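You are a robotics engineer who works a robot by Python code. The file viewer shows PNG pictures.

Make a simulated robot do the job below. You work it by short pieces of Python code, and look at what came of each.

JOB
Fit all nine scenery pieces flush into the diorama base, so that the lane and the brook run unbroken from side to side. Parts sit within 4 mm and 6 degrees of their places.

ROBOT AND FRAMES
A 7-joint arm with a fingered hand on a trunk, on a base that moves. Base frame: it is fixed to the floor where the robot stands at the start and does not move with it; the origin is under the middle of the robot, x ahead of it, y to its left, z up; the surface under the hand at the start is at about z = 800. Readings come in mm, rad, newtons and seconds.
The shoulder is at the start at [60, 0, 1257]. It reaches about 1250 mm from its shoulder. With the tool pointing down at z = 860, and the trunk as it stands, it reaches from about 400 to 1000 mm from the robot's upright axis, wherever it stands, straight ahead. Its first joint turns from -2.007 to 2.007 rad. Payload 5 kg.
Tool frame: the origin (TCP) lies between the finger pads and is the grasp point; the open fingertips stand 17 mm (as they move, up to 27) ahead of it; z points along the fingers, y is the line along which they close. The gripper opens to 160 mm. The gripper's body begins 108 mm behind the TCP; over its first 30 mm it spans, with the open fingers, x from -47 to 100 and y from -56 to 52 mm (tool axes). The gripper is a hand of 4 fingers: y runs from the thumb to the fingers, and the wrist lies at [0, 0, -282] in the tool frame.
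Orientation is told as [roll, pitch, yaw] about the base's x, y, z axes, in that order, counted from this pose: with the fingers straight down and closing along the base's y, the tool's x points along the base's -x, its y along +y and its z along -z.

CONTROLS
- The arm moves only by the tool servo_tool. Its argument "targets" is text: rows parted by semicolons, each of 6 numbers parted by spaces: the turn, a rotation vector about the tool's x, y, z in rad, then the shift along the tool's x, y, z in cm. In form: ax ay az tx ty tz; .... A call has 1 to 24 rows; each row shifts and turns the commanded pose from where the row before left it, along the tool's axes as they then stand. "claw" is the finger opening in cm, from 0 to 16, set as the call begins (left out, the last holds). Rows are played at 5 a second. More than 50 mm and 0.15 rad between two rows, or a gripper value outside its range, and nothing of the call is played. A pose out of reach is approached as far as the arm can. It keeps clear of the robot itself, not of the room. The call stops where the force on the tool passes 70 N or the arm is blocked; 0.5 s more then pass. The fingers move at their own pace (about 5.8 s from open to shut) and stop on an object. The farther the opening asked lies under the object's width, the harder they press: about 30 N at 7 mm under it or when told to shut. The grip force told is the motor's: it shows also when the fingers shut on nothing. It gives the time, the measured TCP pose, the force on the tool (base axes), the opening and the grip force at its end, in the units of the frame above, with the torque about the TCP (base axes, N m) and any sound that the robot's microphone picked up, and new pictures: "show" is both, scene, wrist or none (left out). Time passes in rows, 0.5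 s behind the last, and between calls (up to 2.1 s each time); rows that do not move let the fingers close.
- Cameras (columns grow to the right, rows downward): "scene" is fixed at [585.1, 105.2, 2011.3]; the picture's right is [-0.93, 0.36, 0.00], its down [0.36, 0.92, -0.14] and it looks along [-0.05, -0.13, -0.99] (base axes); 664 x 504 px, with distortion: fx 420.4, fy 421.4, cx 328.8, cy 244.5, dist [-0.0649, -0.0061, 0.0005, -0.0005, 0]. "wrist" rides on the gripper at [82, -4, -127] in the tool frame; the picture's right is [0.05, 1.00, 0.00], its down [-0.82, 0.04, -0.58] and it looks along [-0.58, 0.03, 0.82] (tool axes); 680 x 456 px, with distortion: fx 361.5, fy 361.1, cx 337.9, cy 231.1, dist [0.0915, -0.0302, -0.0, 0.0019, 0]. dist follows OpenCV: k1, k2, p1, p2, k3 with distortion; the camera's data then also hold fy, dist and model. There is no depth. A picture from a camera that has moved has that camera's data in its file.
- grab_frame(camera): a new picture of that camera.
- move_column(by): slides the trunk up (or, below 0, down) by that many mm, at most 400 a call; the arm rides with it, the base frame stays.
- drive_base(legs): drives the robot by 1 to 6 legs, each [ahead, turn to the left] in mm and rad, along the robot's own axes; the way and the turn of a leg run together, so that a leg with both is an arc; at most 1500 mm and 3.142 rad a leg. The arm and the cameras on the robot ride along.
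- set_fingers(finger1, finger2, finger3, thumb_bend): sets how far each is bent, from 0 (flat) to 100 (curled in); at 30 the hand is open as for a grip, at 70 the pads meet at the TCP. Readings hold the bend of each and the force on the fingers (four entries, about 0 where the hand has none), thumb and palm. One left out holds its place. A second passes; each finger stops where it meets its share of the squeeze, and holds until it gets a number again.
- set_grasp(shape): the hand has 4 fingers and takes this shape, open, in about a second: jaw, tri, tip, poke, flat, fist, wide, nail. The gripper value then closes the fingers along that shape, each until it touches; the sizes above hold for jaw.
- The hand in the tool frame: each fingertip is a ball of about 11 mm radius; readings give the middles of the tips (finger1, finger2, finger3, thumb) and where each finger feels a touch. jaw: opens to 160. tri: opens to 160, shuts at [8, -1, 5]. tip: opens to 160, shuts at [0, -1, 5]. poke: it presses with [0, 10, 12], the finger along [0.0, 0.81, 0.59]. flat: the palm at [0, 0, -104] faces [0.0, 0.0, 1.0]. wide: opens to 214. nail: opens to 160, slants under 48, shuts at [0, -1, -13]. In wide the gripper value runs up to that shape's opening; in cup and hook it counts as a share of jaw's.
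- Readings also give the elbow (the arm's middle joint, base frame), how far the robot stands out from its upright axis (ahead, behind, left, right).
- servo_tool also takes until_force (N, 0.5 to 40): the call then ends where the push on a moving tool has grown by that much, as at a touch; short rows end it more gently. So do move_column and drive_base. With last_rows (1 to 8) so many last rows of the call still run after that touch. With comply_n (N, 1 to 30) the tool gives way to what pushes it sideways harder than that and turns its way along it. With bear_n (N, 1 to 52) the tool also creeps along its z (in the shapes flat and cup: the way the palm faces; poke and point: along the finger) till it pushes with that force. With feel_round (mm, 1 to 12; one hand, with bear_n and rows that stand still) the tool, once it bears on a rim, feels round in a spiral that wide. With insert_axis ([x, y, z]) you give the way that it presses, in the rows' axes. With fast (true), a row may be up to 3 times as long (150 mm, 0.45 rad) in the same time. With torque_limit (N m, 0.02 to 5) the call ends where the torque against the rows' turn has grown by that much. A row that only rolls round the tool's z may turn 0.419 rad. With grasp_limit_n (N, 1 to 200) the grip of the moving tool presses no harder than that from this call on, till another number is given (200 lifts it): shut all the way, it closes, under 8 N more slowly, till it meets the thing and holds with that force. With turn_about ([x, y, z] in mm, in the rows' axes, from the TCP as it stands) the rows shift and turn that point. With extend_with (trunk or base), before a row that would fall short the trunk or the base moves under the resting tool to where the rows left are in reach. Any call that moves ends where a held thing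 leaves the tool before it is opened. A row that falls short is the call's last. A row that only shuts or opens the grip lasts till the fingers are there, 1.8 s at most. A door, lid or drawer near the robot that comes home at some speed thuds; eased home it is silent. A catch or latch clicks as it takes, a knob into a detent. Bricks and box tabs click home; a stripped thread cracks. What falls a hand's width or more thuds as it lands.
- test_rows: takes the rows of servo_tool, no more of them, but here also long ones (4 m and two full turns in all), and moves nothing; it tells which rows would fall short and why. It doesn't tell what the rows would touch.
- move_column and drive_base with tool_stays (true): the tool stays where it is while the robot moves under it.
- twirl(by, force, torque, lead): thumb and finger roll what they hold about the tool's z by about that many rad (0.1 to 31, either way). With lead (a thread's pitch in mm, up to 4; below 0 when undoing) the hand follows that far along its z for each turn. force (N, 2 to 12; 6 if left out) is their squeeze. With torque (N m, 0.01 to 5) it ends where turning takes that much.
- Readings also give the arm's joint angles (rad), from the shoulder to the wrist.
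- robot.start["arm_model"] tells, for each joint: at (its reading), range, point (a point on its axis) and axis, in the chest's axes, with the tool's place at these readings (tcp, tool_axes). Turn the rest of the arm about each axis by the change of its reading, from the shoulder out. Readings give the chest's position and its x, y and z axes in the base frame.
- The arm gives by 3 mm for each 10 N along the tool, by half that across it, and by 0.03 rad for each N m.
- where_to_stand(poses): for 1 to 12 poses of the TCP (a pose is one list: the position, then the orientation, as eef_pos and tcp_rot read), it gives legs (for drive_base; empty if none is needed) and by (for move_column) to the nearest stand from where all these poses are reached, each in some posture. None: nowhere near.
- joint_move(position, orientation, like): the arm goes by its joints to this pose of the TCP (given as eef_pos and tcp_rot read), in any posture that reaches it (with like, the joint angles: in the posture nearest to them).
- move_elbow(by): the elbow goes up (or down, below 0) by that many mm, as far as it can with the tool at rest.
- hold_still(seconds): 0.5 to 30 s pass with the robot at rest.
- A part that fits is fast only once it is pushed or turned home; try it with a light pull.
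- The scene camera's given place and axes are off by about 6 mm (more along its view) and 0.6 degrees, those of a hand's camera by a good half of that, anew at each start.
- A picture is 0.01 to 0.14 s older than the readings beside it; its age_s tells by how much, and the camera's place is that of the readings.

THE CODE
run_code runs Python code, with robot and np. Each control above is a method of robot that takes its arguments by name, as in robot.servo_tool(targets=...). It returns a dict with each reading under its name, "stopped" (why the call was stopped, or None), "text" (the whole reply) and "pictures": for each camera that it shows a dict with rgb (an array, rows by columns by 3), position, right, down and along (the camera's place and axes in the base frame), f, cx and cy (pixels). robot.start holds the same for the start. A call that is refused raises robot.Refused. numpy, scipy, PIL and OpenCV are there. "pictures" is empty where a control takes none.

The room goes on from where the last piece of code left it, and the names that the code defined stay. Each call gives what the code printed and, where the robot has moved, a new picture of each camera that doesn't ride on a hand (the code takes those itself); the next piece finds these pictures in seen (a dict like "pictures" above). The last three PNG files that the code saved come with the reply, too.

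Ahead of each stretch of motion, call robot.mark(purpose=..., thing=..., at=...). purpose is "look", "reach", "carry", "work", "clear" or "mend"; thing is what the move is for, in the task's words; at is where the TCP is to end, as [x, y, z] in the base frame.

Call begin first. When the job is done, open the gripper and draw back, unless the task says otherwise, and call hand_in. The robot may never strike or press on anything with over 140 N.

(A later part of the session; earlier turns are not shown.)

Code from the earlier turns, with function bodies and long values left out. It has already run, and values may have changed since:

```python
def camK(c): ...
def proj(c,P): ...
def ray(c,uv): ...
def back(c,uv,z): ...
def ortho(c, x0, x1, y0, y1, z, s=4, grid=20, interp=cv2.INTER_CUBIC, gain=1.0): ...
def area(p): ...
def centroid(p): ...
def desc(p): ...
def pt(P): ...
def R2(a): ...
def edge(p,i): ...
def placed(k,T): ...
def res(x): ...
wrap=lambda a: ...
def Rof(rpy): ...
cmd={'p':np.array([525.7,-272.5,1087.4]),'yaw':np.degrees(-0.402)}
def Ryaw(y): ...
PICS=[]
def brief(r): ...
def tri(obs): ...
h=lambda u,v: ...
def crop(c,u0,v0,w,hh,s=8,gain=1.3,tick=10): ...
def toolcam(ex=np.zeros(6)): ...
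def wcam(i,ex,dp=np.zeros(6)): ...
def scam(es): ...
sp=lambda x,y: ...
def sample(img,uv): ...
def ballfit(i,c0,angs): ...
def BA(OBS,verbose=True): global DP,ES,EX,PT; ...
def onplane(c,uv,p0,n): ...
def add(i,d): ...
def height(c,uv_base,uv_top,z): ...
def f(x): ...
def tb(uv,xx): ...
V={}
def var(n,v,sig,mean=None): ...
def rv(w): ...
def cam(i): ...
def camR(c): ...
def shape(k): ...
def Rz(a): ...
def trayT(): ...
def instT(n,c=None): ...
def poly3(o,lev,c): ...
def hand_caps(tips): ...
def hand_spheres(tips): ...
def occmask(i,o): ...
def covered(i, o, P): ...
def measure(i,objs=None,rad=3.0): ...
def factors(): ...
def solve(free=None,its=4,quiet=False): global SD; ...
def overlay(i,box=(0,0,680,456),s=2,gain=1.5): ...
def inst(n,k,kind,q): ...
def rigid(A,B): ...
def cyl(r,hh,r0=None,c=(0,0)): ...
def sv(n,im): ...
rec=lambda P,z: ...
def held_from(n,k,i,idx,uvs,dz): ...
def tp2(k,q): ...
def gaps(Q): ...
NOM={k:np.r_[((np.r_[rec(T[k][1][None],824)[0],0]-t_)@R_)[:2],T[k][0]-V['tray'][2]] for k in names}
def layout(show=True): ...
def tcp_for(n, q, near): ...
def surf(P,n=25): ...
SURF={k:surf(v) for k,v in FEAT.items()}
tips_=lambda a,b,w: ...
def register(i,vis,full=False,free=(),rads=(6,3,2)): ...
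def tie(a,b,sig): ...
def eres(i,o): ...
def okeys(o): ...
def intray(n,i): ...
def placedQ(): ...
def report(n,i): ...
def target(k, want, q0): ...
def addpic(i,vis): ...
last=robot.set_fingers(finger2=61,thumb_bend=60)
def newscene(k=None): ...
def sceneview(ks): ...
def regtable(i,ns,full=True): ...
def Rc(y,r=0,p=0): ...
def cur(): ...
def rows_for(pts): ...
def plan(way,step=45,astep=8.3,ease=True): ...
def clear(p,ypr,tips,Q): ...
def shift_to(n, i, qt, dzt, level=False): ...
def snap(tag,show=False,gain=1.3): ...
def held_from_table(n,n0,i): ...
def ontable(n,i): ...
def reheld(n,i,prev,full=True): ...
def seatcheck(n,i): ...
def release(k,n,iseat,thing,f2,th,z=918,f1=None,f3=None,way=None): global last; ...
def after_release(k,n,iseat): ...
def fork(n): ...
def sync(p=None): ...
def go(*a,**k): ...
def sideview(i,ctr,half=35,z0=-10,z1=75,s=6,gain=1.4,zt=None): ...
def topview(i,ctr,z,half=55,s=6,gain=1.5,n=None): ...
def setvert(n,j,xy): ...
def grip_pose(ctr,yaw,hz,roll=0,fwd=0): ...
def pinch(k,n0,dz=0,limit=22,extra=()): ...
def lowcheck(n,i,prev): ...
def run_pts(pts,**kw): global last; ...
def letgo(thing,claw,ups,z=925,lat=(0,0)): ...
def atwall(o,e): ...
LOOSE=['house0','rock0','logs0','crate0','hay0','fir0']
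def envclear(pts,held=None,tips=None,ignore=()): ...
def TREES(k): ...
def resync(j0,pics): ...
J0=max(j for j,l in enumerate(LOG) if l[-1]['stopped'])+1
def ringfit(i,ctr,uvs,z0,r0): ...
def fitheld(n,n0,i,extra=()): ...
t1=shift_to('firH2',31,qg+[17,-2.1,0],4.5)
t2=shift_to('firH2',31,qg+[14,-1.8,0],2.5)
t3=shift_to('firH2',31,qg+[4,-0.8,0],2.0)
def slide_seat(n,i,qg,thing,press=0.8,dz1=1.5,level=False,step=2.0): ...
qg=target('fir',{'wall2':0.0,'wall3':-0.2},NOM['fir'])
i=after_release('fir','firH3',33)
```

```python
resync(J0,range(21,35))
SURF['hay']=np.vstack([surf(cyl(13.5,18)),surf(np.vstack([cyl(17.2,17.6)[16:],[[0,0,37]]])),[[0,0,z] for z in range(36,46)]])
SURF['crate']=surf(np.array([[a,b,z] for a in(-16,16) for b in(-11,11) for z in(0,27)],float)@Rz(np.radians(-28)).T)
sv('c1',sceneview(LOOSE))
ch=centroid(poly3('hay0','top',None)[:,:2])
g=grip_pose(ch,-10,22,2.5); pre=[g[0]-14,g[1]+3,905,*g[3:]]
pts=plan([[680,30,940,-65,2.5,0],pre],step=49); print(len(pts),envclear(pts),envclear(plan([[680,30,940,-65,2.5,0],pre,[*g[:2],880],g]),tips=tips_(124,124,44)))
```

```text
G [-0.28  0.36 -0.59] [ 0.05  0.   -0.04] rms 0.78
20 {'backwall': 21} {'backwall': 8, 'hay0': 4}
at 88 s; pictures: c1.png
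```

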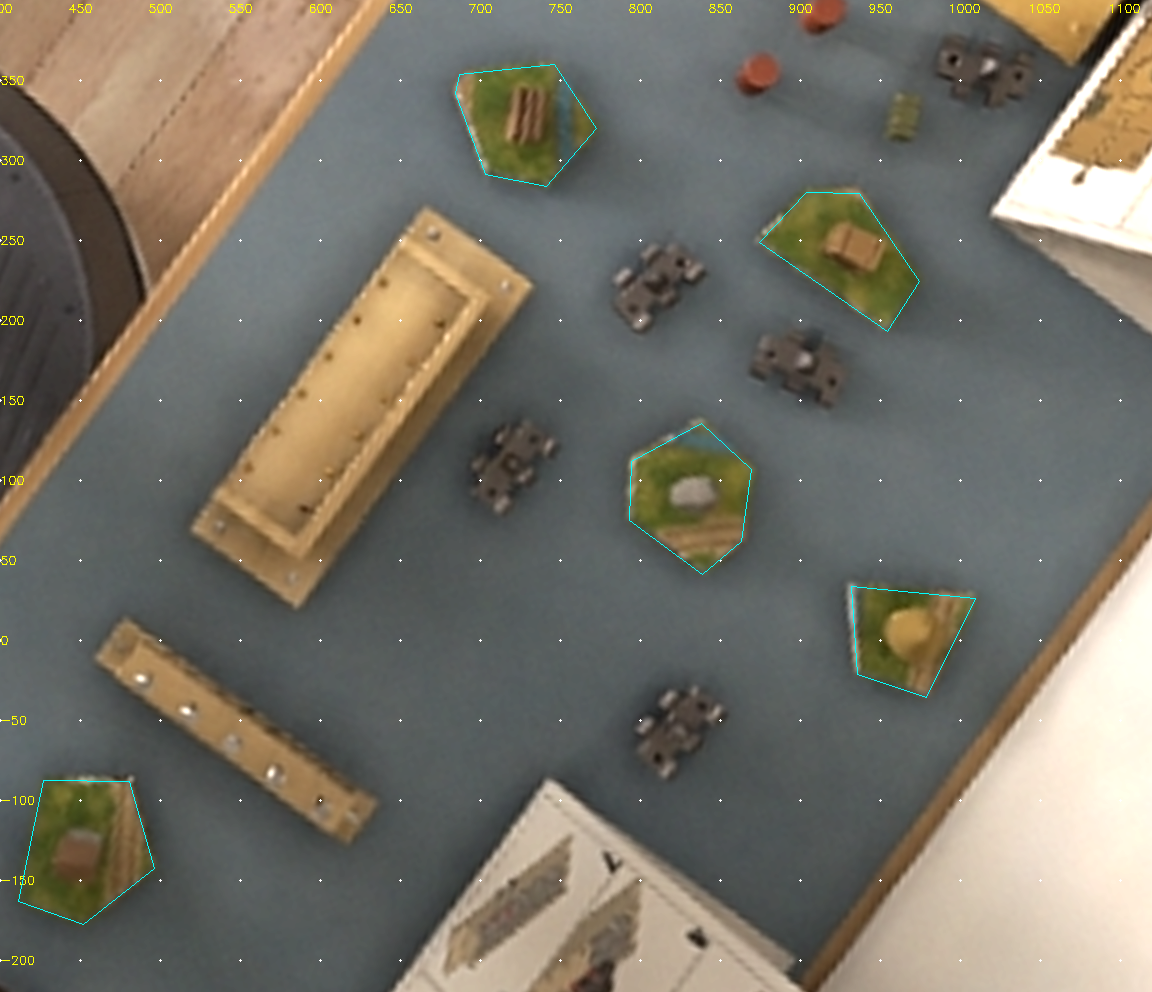

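```python
robot.mark(purpose='reach',thing='scenery piece with the haystack',at=[round(x,1) for x in g[:3]])
run_pts(pts)
i=snap('above hay'); addpic(i,['hay0']); sv('c1',overlay(i))
regtable(i,['hay0']); ch=centroid(poly3('hay0','top',None)[:,:2]); print(ch,cam(i)['pt']-cmd['p'])
sv('c0',overlay(i,(250,90,160,140),6))
```

```text
t 92.6 pos [951.8, 6.2, 904.6] rot [  2.64   0.23 -10.14] F [-1.3, 0.9, 0.3] w 46.1 ff 0.1 [0.1, 0.0, 0.0, 0.0, 0.1, 0.1] stop None | cmd [951.7   6.4 905. ] -10.0
pic 35 above hay
fit 0.236 8706
hay0 [965.566   2.517  -0.012] <v0:80> 56.0 <v1:112> 45.3 <v2:99> 68.6 <v3:70> 78.1 [34 12 15 22]
[965.47740489   2.65369467] [ 0.13374279  0.09752417 -0.23857779]
at 93 s; pictures: scene, c1.png, c0.png
```

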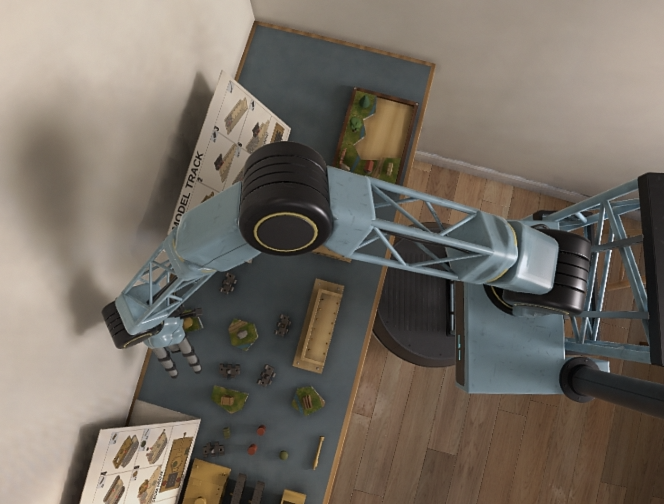

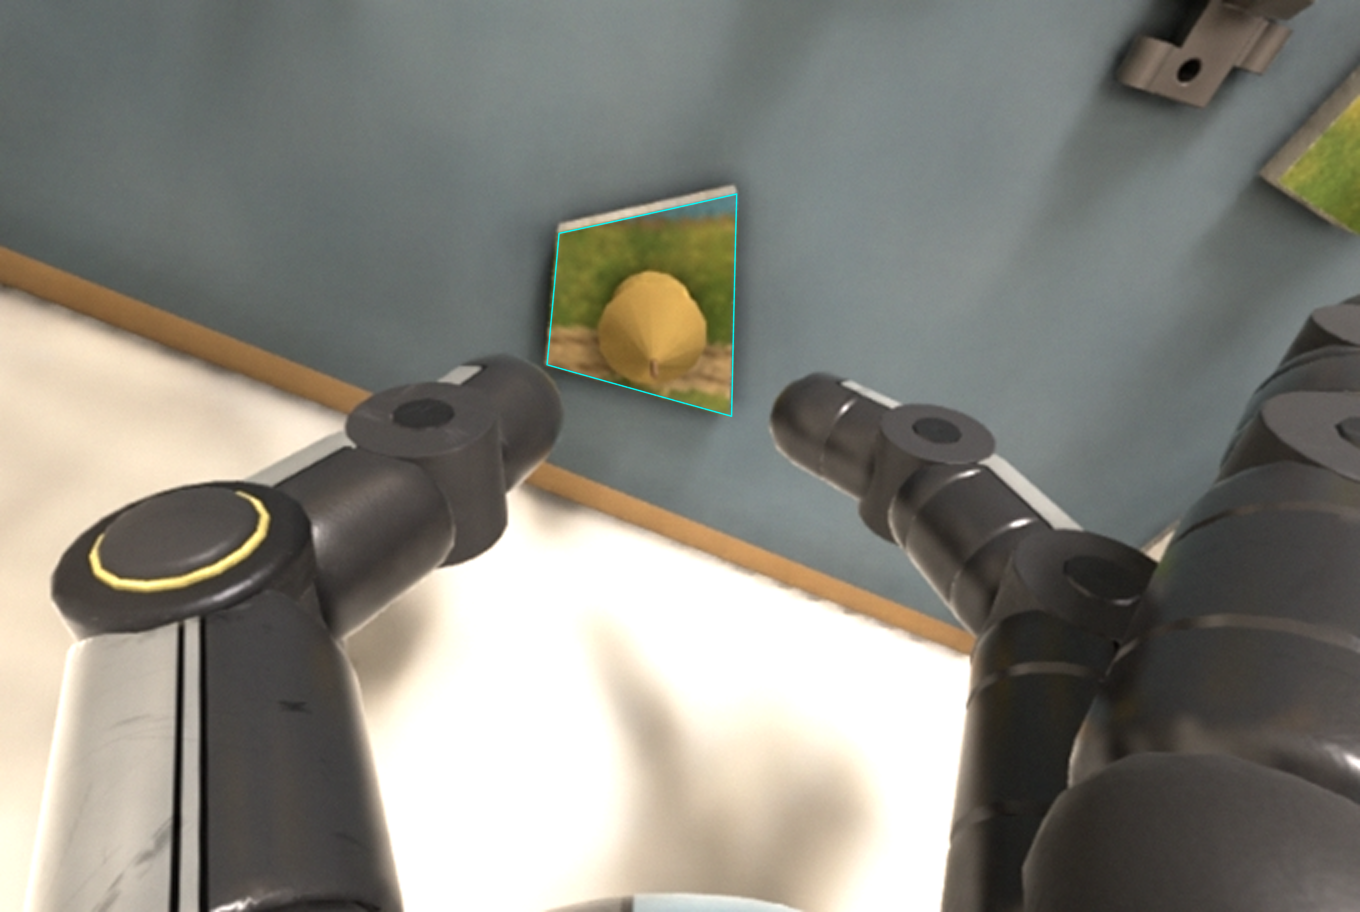

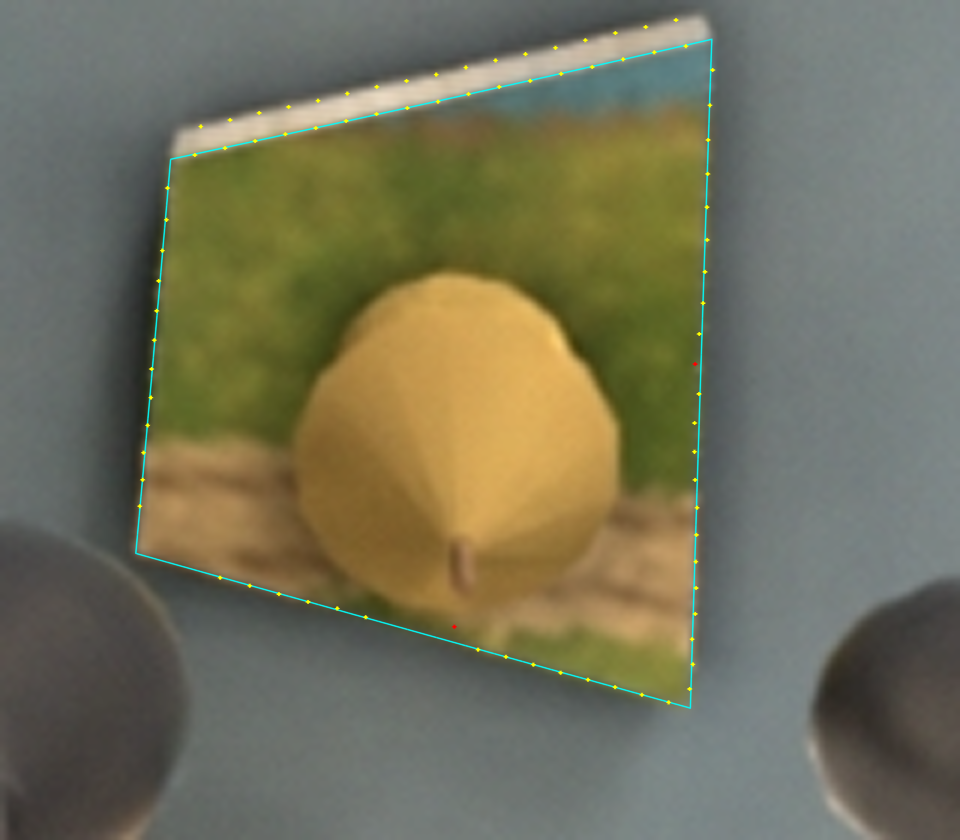

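```python
z6=lambda x,y:(250+(x+.5)/6-.5,90+(y+.5)/6-.5)
rf=ringfit(35,ch,[z6(294,460),z6(620,440),z6(617,495),z6(315,380),z6(590,378),z6(335,565),z6(585,555),z6(520,600),z6(400,605)],18,17); print(rf)
g=grip_pose(ch,-10,rf[0][0]+4.6,2.5); print(g)
assert 15<rf[0][0]<21
go([[g[0],g[1],875,*g[3:]],g],step=20,ease='soft')
i=snap('at hay'); regtable(i,['hay0']); print(cam(i)['pt']); sv('c0',overlay(i))
```

```text
(array([17.8, 17. ]), array([-0.2,  0.1,  0.1,  0.3, -0.3,  0. , -0. , -0.1,  0.1]))
[np.float64(965.5958161127049), np.float64(3.325238092303598), np.float64(832.6554565539587), -10, 2.5, 0]
t 95.0 pos [967.0, 2.5, 832.1] rot [  2.69  -0.06 -10.14] F [0.2, -0.1, 0.3] w 46.1 ff 0.0 [0.1, 0.1, 0.0, 0.0, 0.0, 0.0] stop None | cmd [965.6   3.3 832.7] -10.0
pic 36 at hay
fit 0.235 8789
hay0 [965.551   2.64   -0.013] <v0:80> 55.8 <v1:112> 45.2 <v2:99> 68.6 <v3:70> 78.0 [44  7 12 20]
[966.31793189   2.57888721 832.70371969]
at 95 s; pictures: scene, c0.png
```

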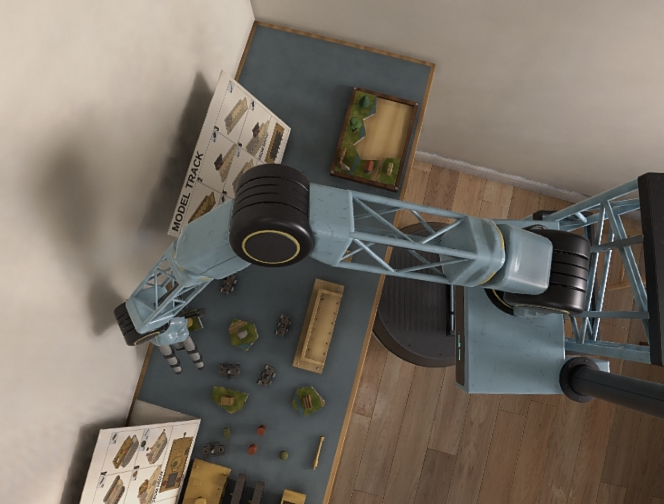

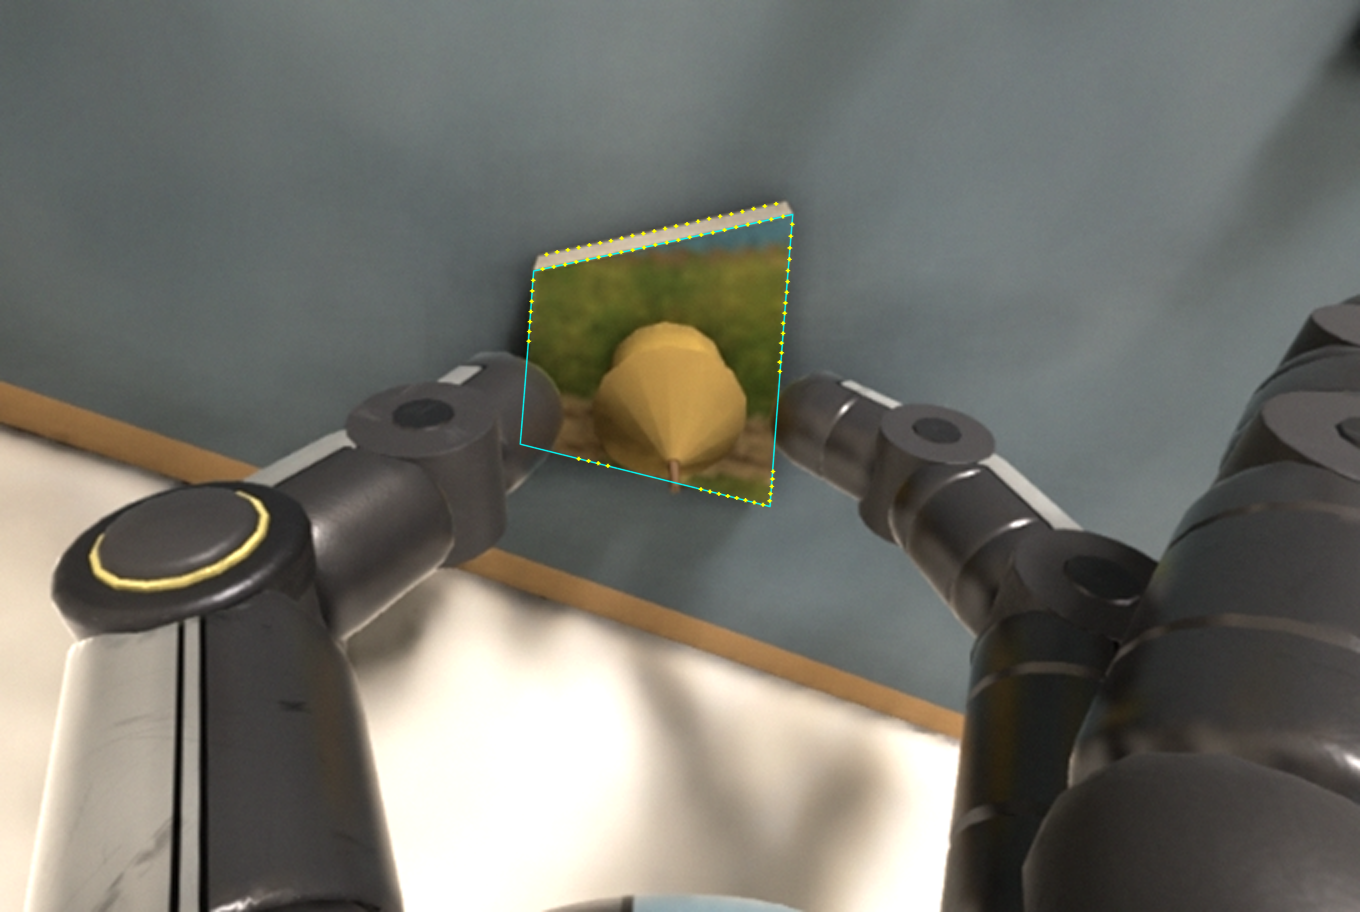

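```python
i=pinch('hay','hay0',0,limit=20)
LOOSE.remove('hay0')
qg=target('hay',{'wall2':0.0,'fir':0.0},NOM['hay'])
tg=shift_to('hayH',i,qg+[5,-4.5,0],4,level=True); tg[3]=-221+wrap(tg[3]+221); print(np.round(tg,1))
way=[[*cmd['p'][:2],905,-10,2.5,0],[660,90,938,-85,*tg[4:]],[tg[0],tg[1],935,*tg[3:]],tg]
pts=plan(way,step=49,ease='soft'); print(len(pts),envclear(pts,'hayH',tips_(95,95,30)),envclear(pts,'hayH'))
```

```text
t 96.9 pos [966.9, 2.5, 832.4] rot [  2.46   0.   -10.08] F [0.5, 0.1, 0.1] w 30.3 ff 19.8 [0.0, 17.6, 0.1, 0.1, 17.8, 0.1] stop None | cmd [965.6   3.3 832.7] -10.0
[20.0, 64.0, 19.0, 62.0] [None, [0.9, 14.7, 5.2], None, [-0.6, -17.6, 4.2]] [0.01, 0.02, 0.16]
pic 37 hay gripped
dp [-0.6   0.17  0.26] [ 0.12 -0.06 -0.03] {'hayH': (74, 0.07)}
[ -0.746  -1.154 -21.993   0.163  -0.045   0.001] [ -0.641  -2.262 -21.742   0.185  -0.037  -0.005] [0.165 0.097 0.399 0.005 0.017 0.007]
corner heights [ 0.17 -0.17  0.04  0.66]
fit 0.234 8873
[ -0.677  -2.253 -21.68    0.184  -0.039  -0.005] [ 0.23 -0.01  0.19  0.65]
target [ 99.47 232.64] -354.48 res [-0.07  0.07  0.1  -0.1 ]
[ 201.6 -373.5  849.7 -221.2    2.2    0.3]
34 {'backwall': 8, 'tray': 0, 'firP': 24} {'backwall': 8, 'tray': 0, 'firP': 24}
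at 97 s; pictures: scene, c0.png
```

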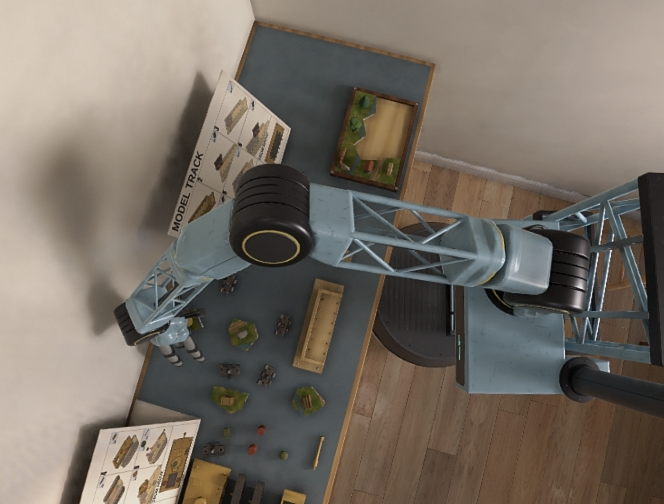

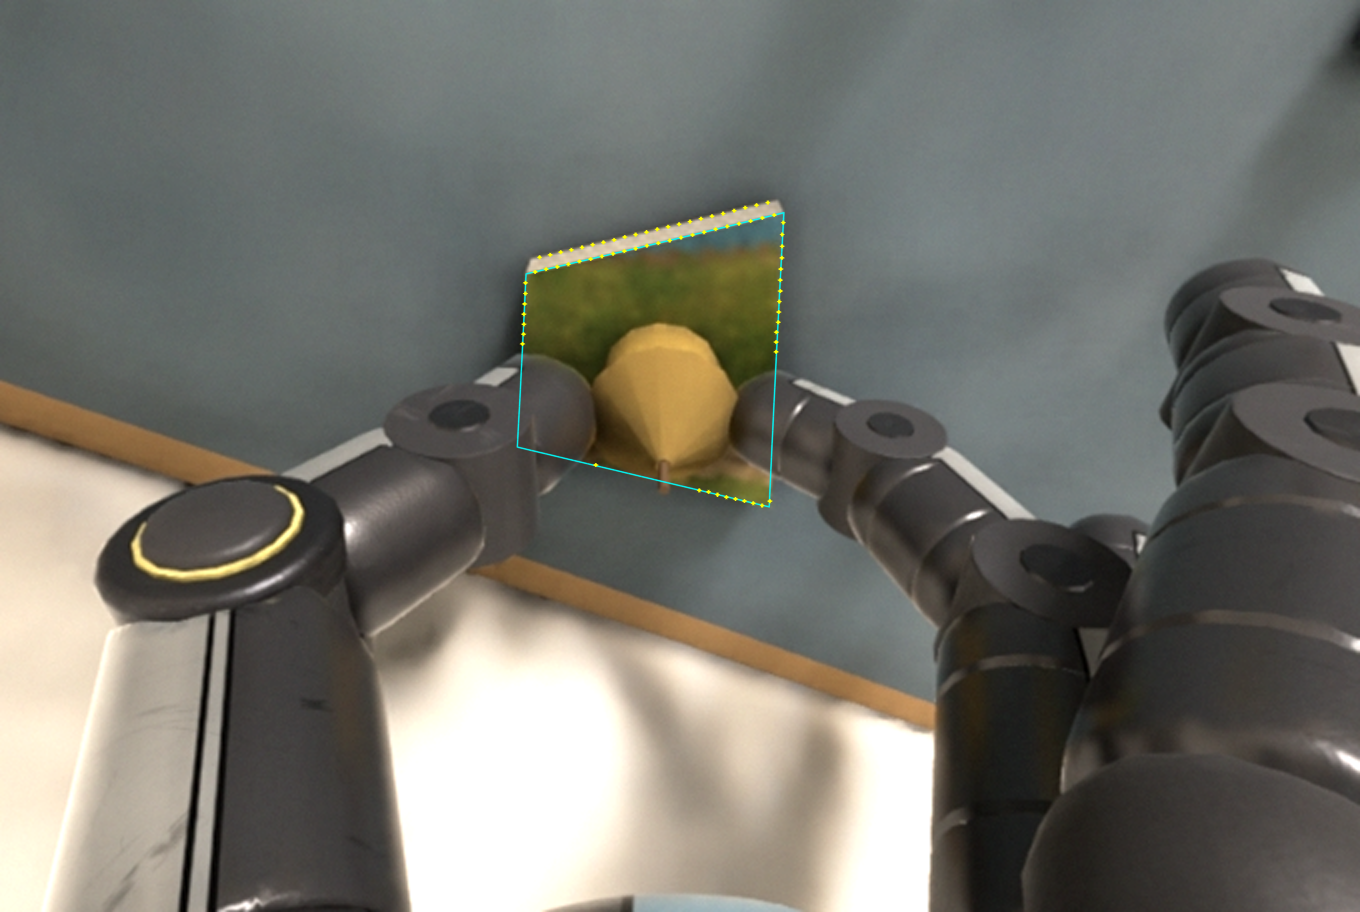

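```python
robot.mark(purpose='carry',thing='scenery piece with the haystack',at=[round(x,1) for x in shift_to('hayH',37,qg,0,True)[:3]])
print(robot.test_rows(targets=rows_for(pts[:23]))['text'][:60])
r=run_pts(pts[:23]); assert not r['stopped'] and r['finger_force']>15
i=snap('hay on the way'); reheld('hayH2',i,'hayH'); sv('c1',overlay(i))
assert np.abs((V[('pose','hayH2')]-V[('pose','hayH')])*[1,1,1,40,40,40]).max()<1.2
r=run_pts(pts[23:])
i=snap('hay low'); lowcheck('hayH3',i,'hayH2')
```

```text
every row is in reach
fingertips at the last pose, as now be
t 102.0 pos [366.1, -205.7, 934.8] rot [   2.18    0.23 -172.46] F [-0.1, 0.8, -0.4] w 30.3 ff 20.1 [0.1, 17.4, 0.0, 0.1, 17.7, 0.0] stop None | cmd [ 366.3 -207.   936.1] -172.28
pic 38 hay on the way
fit 0.232 9242
fit 0.232 9241
dp [-0.41 -0.66  0.35] [ 0.02  0.   -0.02] {'hayH2': (75, 0.07), 'rin': (82, 0.09), 'rout': (111, 0.16), 'ruin': (47, 0.12), 'gateP': (16, 0.19), 'treeP+': (31, 0.18)}
slip [ 0.031  0.184 -0.07   0.002  0.002 -0.002]
hay at [73.35 -3.75] 54.42 dz 89.34 tilt [-0.13 -0.06] {'fir': [-252.87, -211.14], 'wall2': [214.76, 273.69]}
t 104.7 pos [200.8, -372.3, 850.4] rot [  2.29   0.4  138.83] F [1.0, 0.0, -0.4] w 30.0 ff 20.6 [0.0, 16.9, 0.1, 0.0, 17.1, 0.0] stop None | cmd [ 201.6 -373.5  849.7] -221.2
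pic 39 hay low
fit 0.233 9559
fit 0.233 9558
dp [ 0.72 -0.41 -1.24] [ 0.01  0.02 -0.02] {'hayH3': (53, 0.08), 'rin': (90, 0.12), 'rout': (77, 0.38), 'gateP': (20, 0.4), 'treeP+': (21, 0.23), 'firP': (50, 0.08)}
slip [ 0.109  0.07  -0.019  0.003 -0.001  0.004]
hay at [106.12 227.79] 5.87 dz 3.23 tilt [0.24 0.03] {'fir': [5.28, 5.62], 'wall2': [4.6, 5.27]}
at 105 s; pictures: scene, c1.png, c0.png
```

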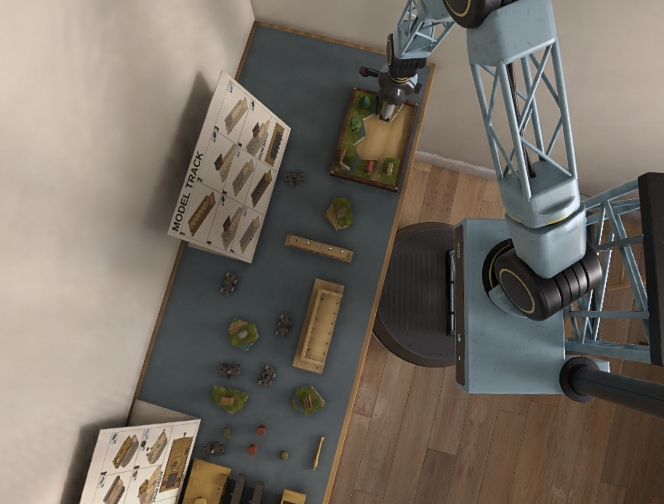

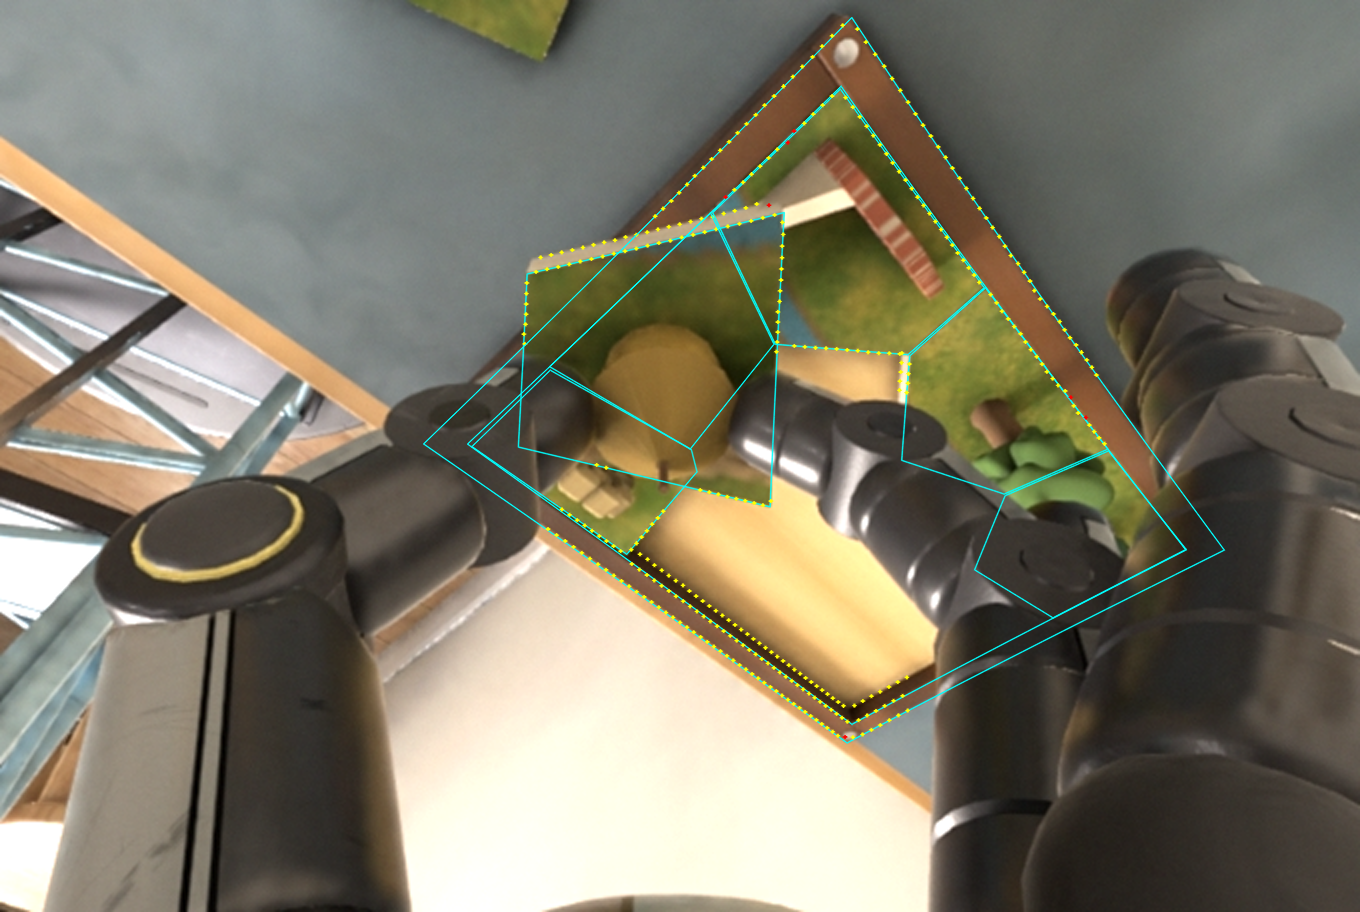

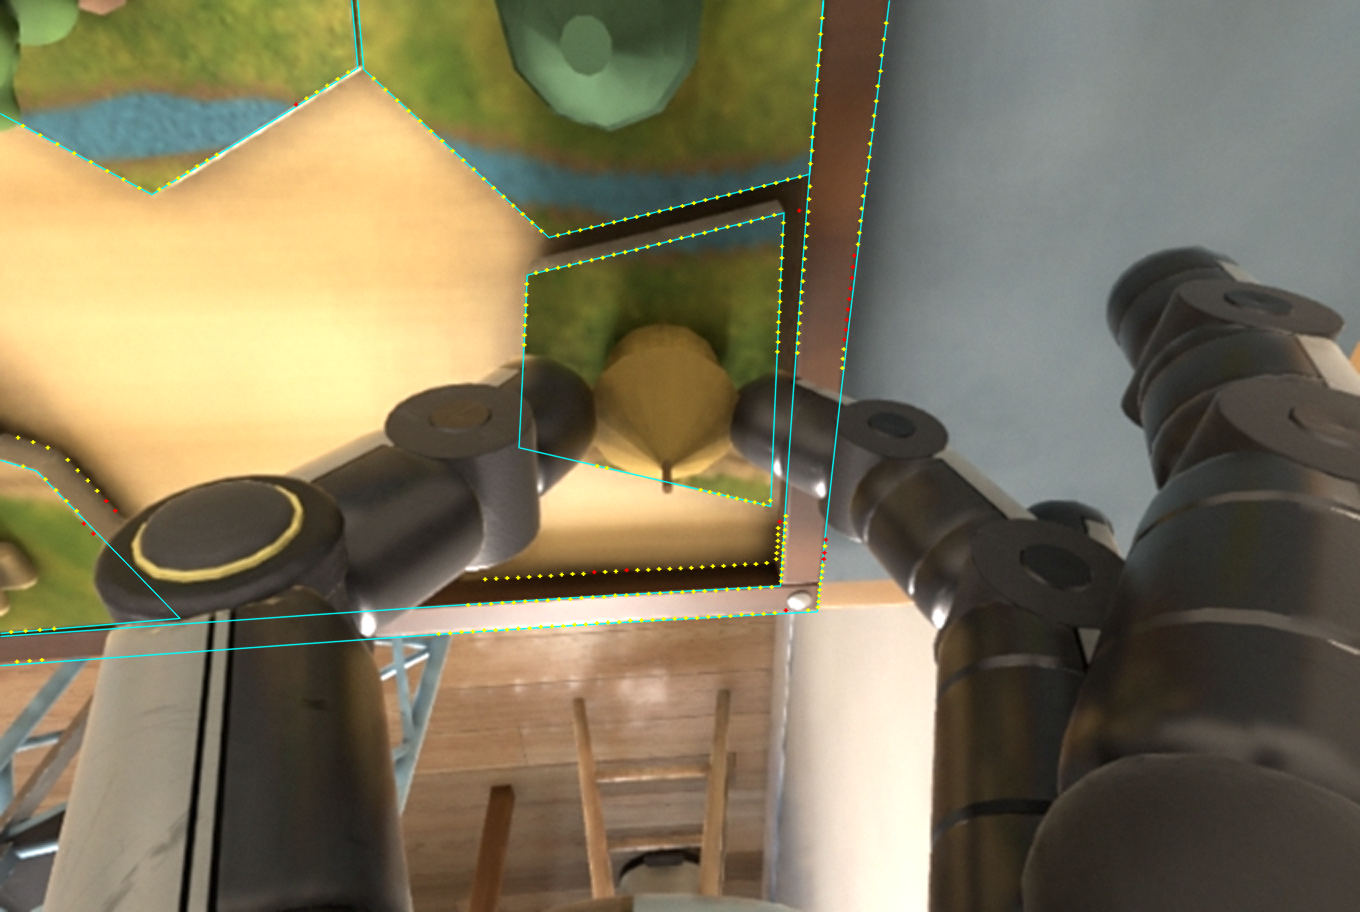

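```python
report('firP',39)
qg=target('hay',{'wall2':-0.4,'fir':-0.2},NOM['hay'])
j=slide_seat('hayH3',39,qg,'scenery piece with the haystack',step=2.5)
```

```text
fir at [ 33.12 220.9 ] 58.53 dz -0.0 tilt [0. 0.] {'tree': [0.97, 1.02], 'wall2': [-0.12, -0.18], 'wall3': [-0.02, 0.27]}
target [ 99.32 233.13] -354.58 res [-0.03  0.03  0.05 -0.05]
t 106.8 pos [203.7, -379.9, 846.1] rot [  2.06   0.23 138.31] F [0.6, 3.1, 2.0] w 29.5 ff 20.2 [0.0, 16.3, 0.0, 0.1, 19.0, 0.0] stop None | cmd [ 203.9 -381.8  845.6] -221.65
force in tray axes [ 1.4 -2.5  2.2] [ 0.   -0.02 -0.02]
pic 40 hayH3 seated
dp [-0.19 -1.11 -0.39] [-0.03  0.01 -0.02] {'rin': (57, 0.18), 'rout': (79, 0.4), 'gateP': (18, 0.61), 'treeP+': (47, 0.17), 'firP': (30, 0.05)}
hay at [ 99.64 233.22] 5.35 dz -0.22 tilt [0.11 0.25] {'fir': [0.21, 0.05], 'wall2': [-0.46, -0.5]}
at 107 s; pictures: scene, w40.png
```

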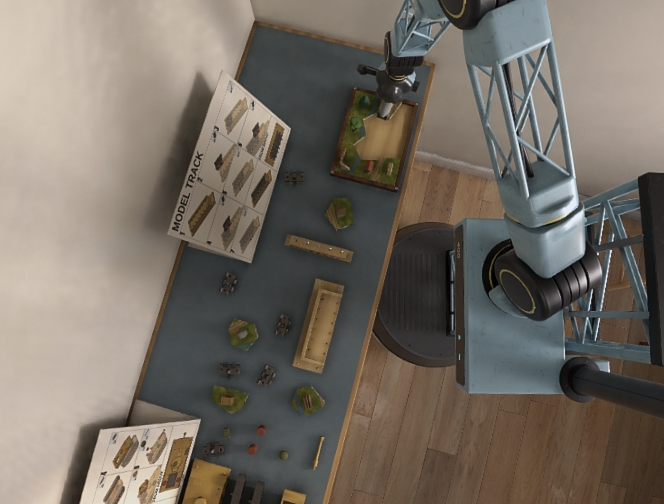

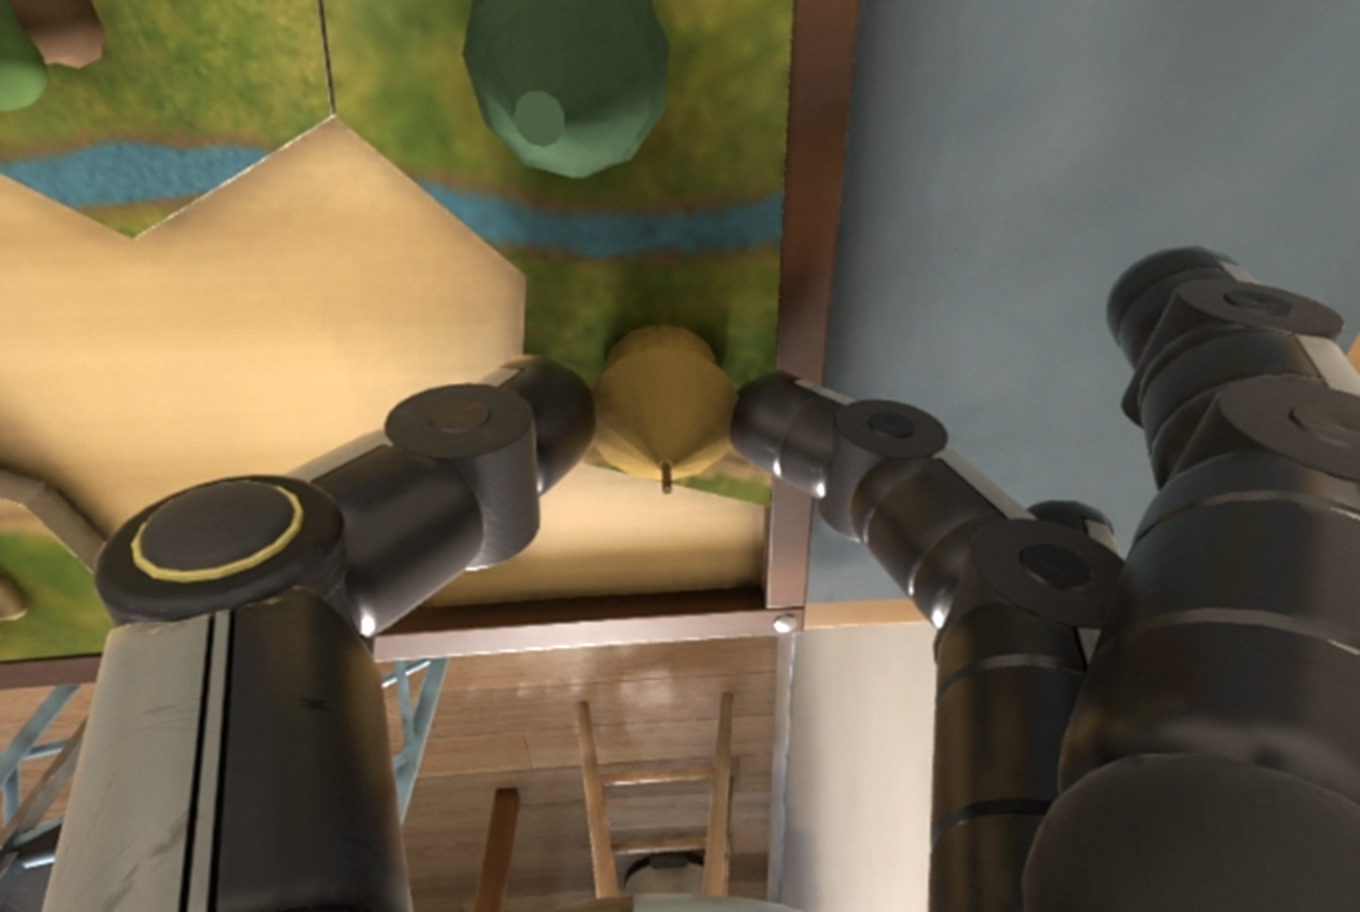

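```python
letgo('scenery piece with the haystack',4.8,[0.3,0.5,0.8,1.5,3],z=930)
fork('firP')
i=after_release('hay','hayH3',40); report('firP+',i)
cc=centroid(poly3('crate0','top',None)[:,:2])
g=grip_pose(cc,-118,24,2.5); pre=[g[0]+6,g[1]+12,900,*g[3:]]
way=[[600,60,935,-165,2.5,0],pre]
pts=plan(way,step=49); print(len(pts),envclear(pts),envclear(plan(way+[[*g[:2],880],g]),tips=tips_(124,124,48)),robot.test_rows(targets=rows_for(pts))['text'][:50])
sv('c1',np.hstack([sideview(28,cc,z0=-30,z1=60),crop(PICS[28],552,65,90,90,6)]))
```

```text
t 110.4 pos [204.3, -380.5, 928.4] rot [  2.18   0.34 138.31] F [-0.6, 1.1, 0.5] w 48.8 ff 0.1 [0.0, 0.0, 0.1, 0.0, 0.0, 0.1] stop None | cmd [ 203.9 -381.8  930. ] -221.65
pic 41 hay placed
fit 0.234 10084
fit 0.234 10083
dp [-0.61 -0.57  0.02] [-0.02  0.07  0.02] {'rin': (32, 0.17), 'rout': (71, 0.37), 'ruin': (21, 0.12), 'wellP+': (26, 0.15), 'gateP': (36, 0.33), 'treeP+': (33, 0.09), 'firP+': (21, 0.12), 'hayP': (51, 0.13)}
hay at [ 99.9 233.2] 5.54 dz 0.0 tilt [0. 0.] {'fir': [0.32, 0.25], 'wall2': [-0.63, -0.42]}
fir at [ 33.24 220.91] 58.64 dz 0.0 tilt [0. 0.] {'hay': [0.32, 0.25], 'tree': [0.94, 1.04], 'wall2': [-0.24, -0.19], 'wall3': [0.04, 0.47]}
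22 {'sign2': 7} {'sign2': 15, 'crate0': 7} every row is in reach
fingertips at the last pose,
at 110 s; pictures: scene, c0.png, c1.png
```

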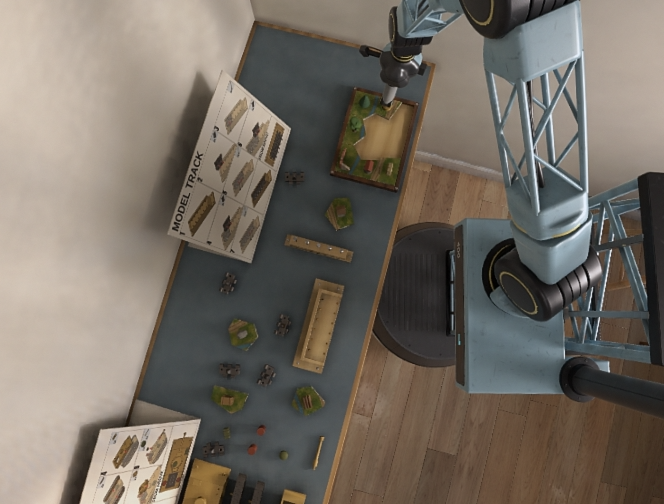

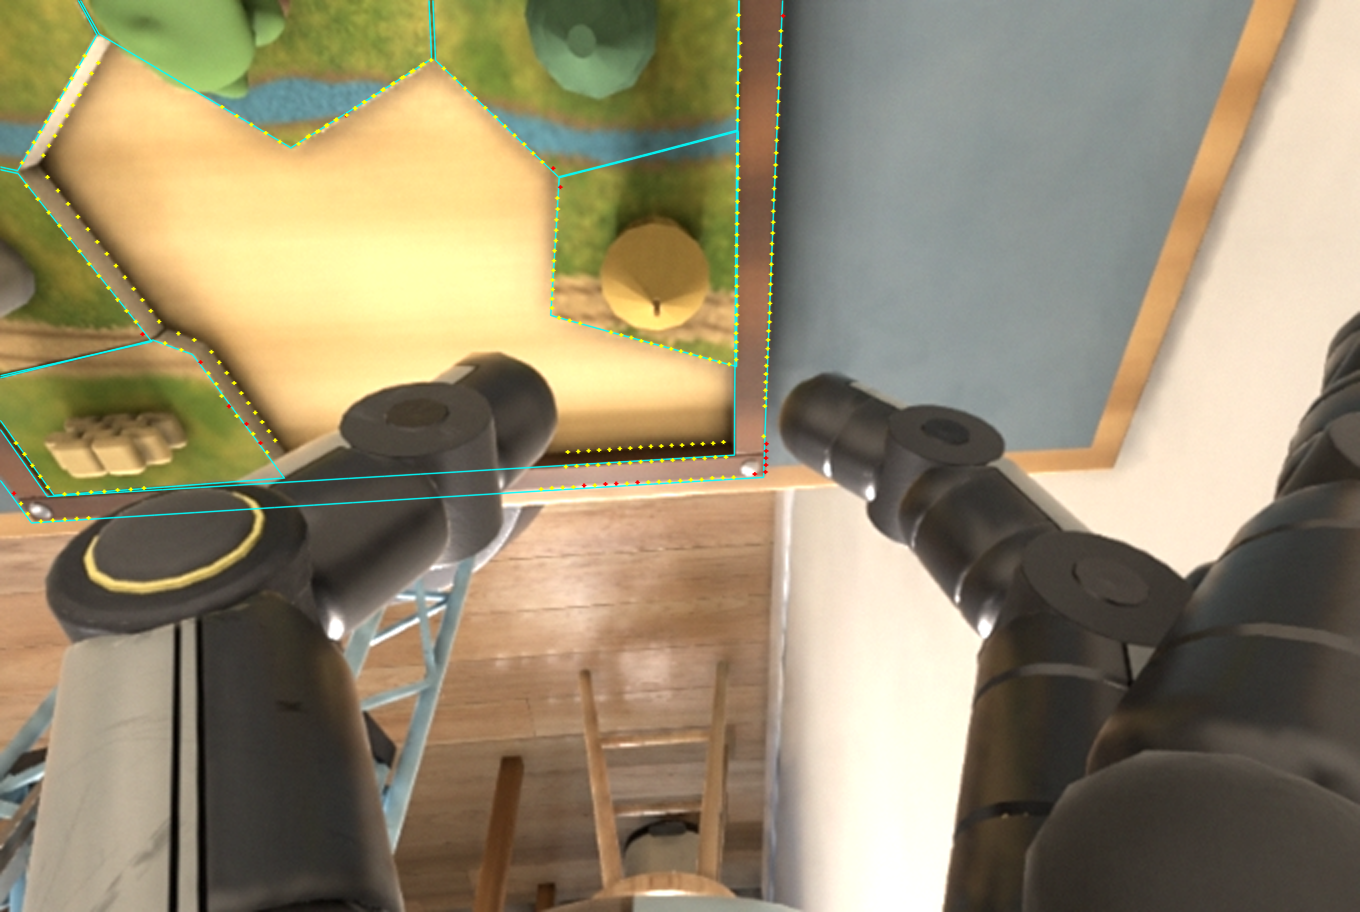

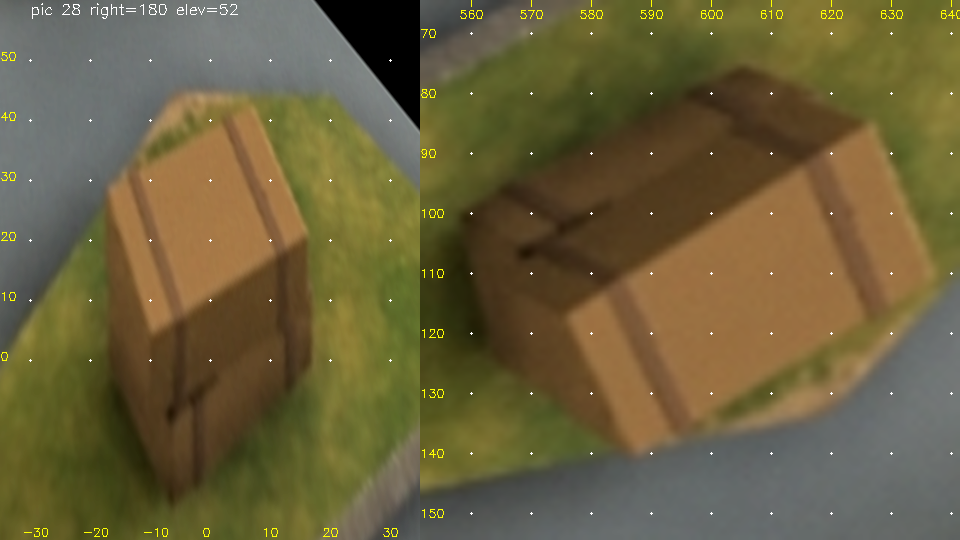

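```python
P=back(cam(28),[(575.5,117),(627,84.5),(637.5,110),(587.5,140.5)],V['z'][0]+24); print(P.round(1),P.mean(0),desc(P[::-1,:2]),np.degrees(np.arctan2(*(P[0]-P[1]+P[3]-P[2])[1::-1])))
pre=[g[0]-2,g[1]-2,902,-120,2.5,0]
way=[[600,60,935,-165,2.5,0],pre]
pts=plan(way,step=49); print(len(pts),envclear(pts))
robot.mark(purpose='reach',thing='scenery piece with the crates',at=[round(x,1) for x in g[:3]])
run_pts(pts,claw=4.2)
i=snap('above crate'); addpic(i,['crate0','rock0'])
regtable(i,['crate0','rock0']); cc=centroid(poly3('crate0','top',None)[:,:2]); print(cc,cam(i)['pt']-cmd['p'])
sv('c0',overlay(i)); sv('c1',topview(i,cc,V['z'][0]+24,half=30,s=12))
```

```text
[[937.2 226.7 834.7]
 [912.  238.9 834.7]
 [920.3 256.6 834.7]
 [945.7 244.8 834.7]] [928.80438843 241.76875424 834.68800181] <v0:90> 28.1 <v1:90> 19.6 <v2:91> 28.1 <v3:89> 20.0 -25.3603496248648
21 {}
t 115.1 pos [926.4, 238.5, 903.2] rot [   2.35   -0.06 -119.81] F [-0.6, 0.5, -1.2] w 41.9 ff 0.0 [0.0, 0.0, 0.1, 0.0, 0.0, 0.1] stop None | cmd [926.9 238.9 902. ] -120.0
pic 42 above crate
fit 0.236 10220
crate0 [927.657 241.456   0.008] <v0:82> 97.0 <v1:90> 36.7 <v2:111> 68.3 <v3:124> 32.5 <v4:133> 42.4 [16 10 24 10 12]
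rock0 [832.467  89.298  -0.015] <v0:108> 49.8 <v1:121> 37.5 <v2:124> 56.2 <v3:104> 32.4 <v4:137> 45.3 <v5:126> 42.8 [22  7  3  6  9 18]
[927.93908662 241.56360824] [-0.17022639 -0.55900098  1.34163139]
at 115 s; pictures: scene, c0.png, c1.png
```

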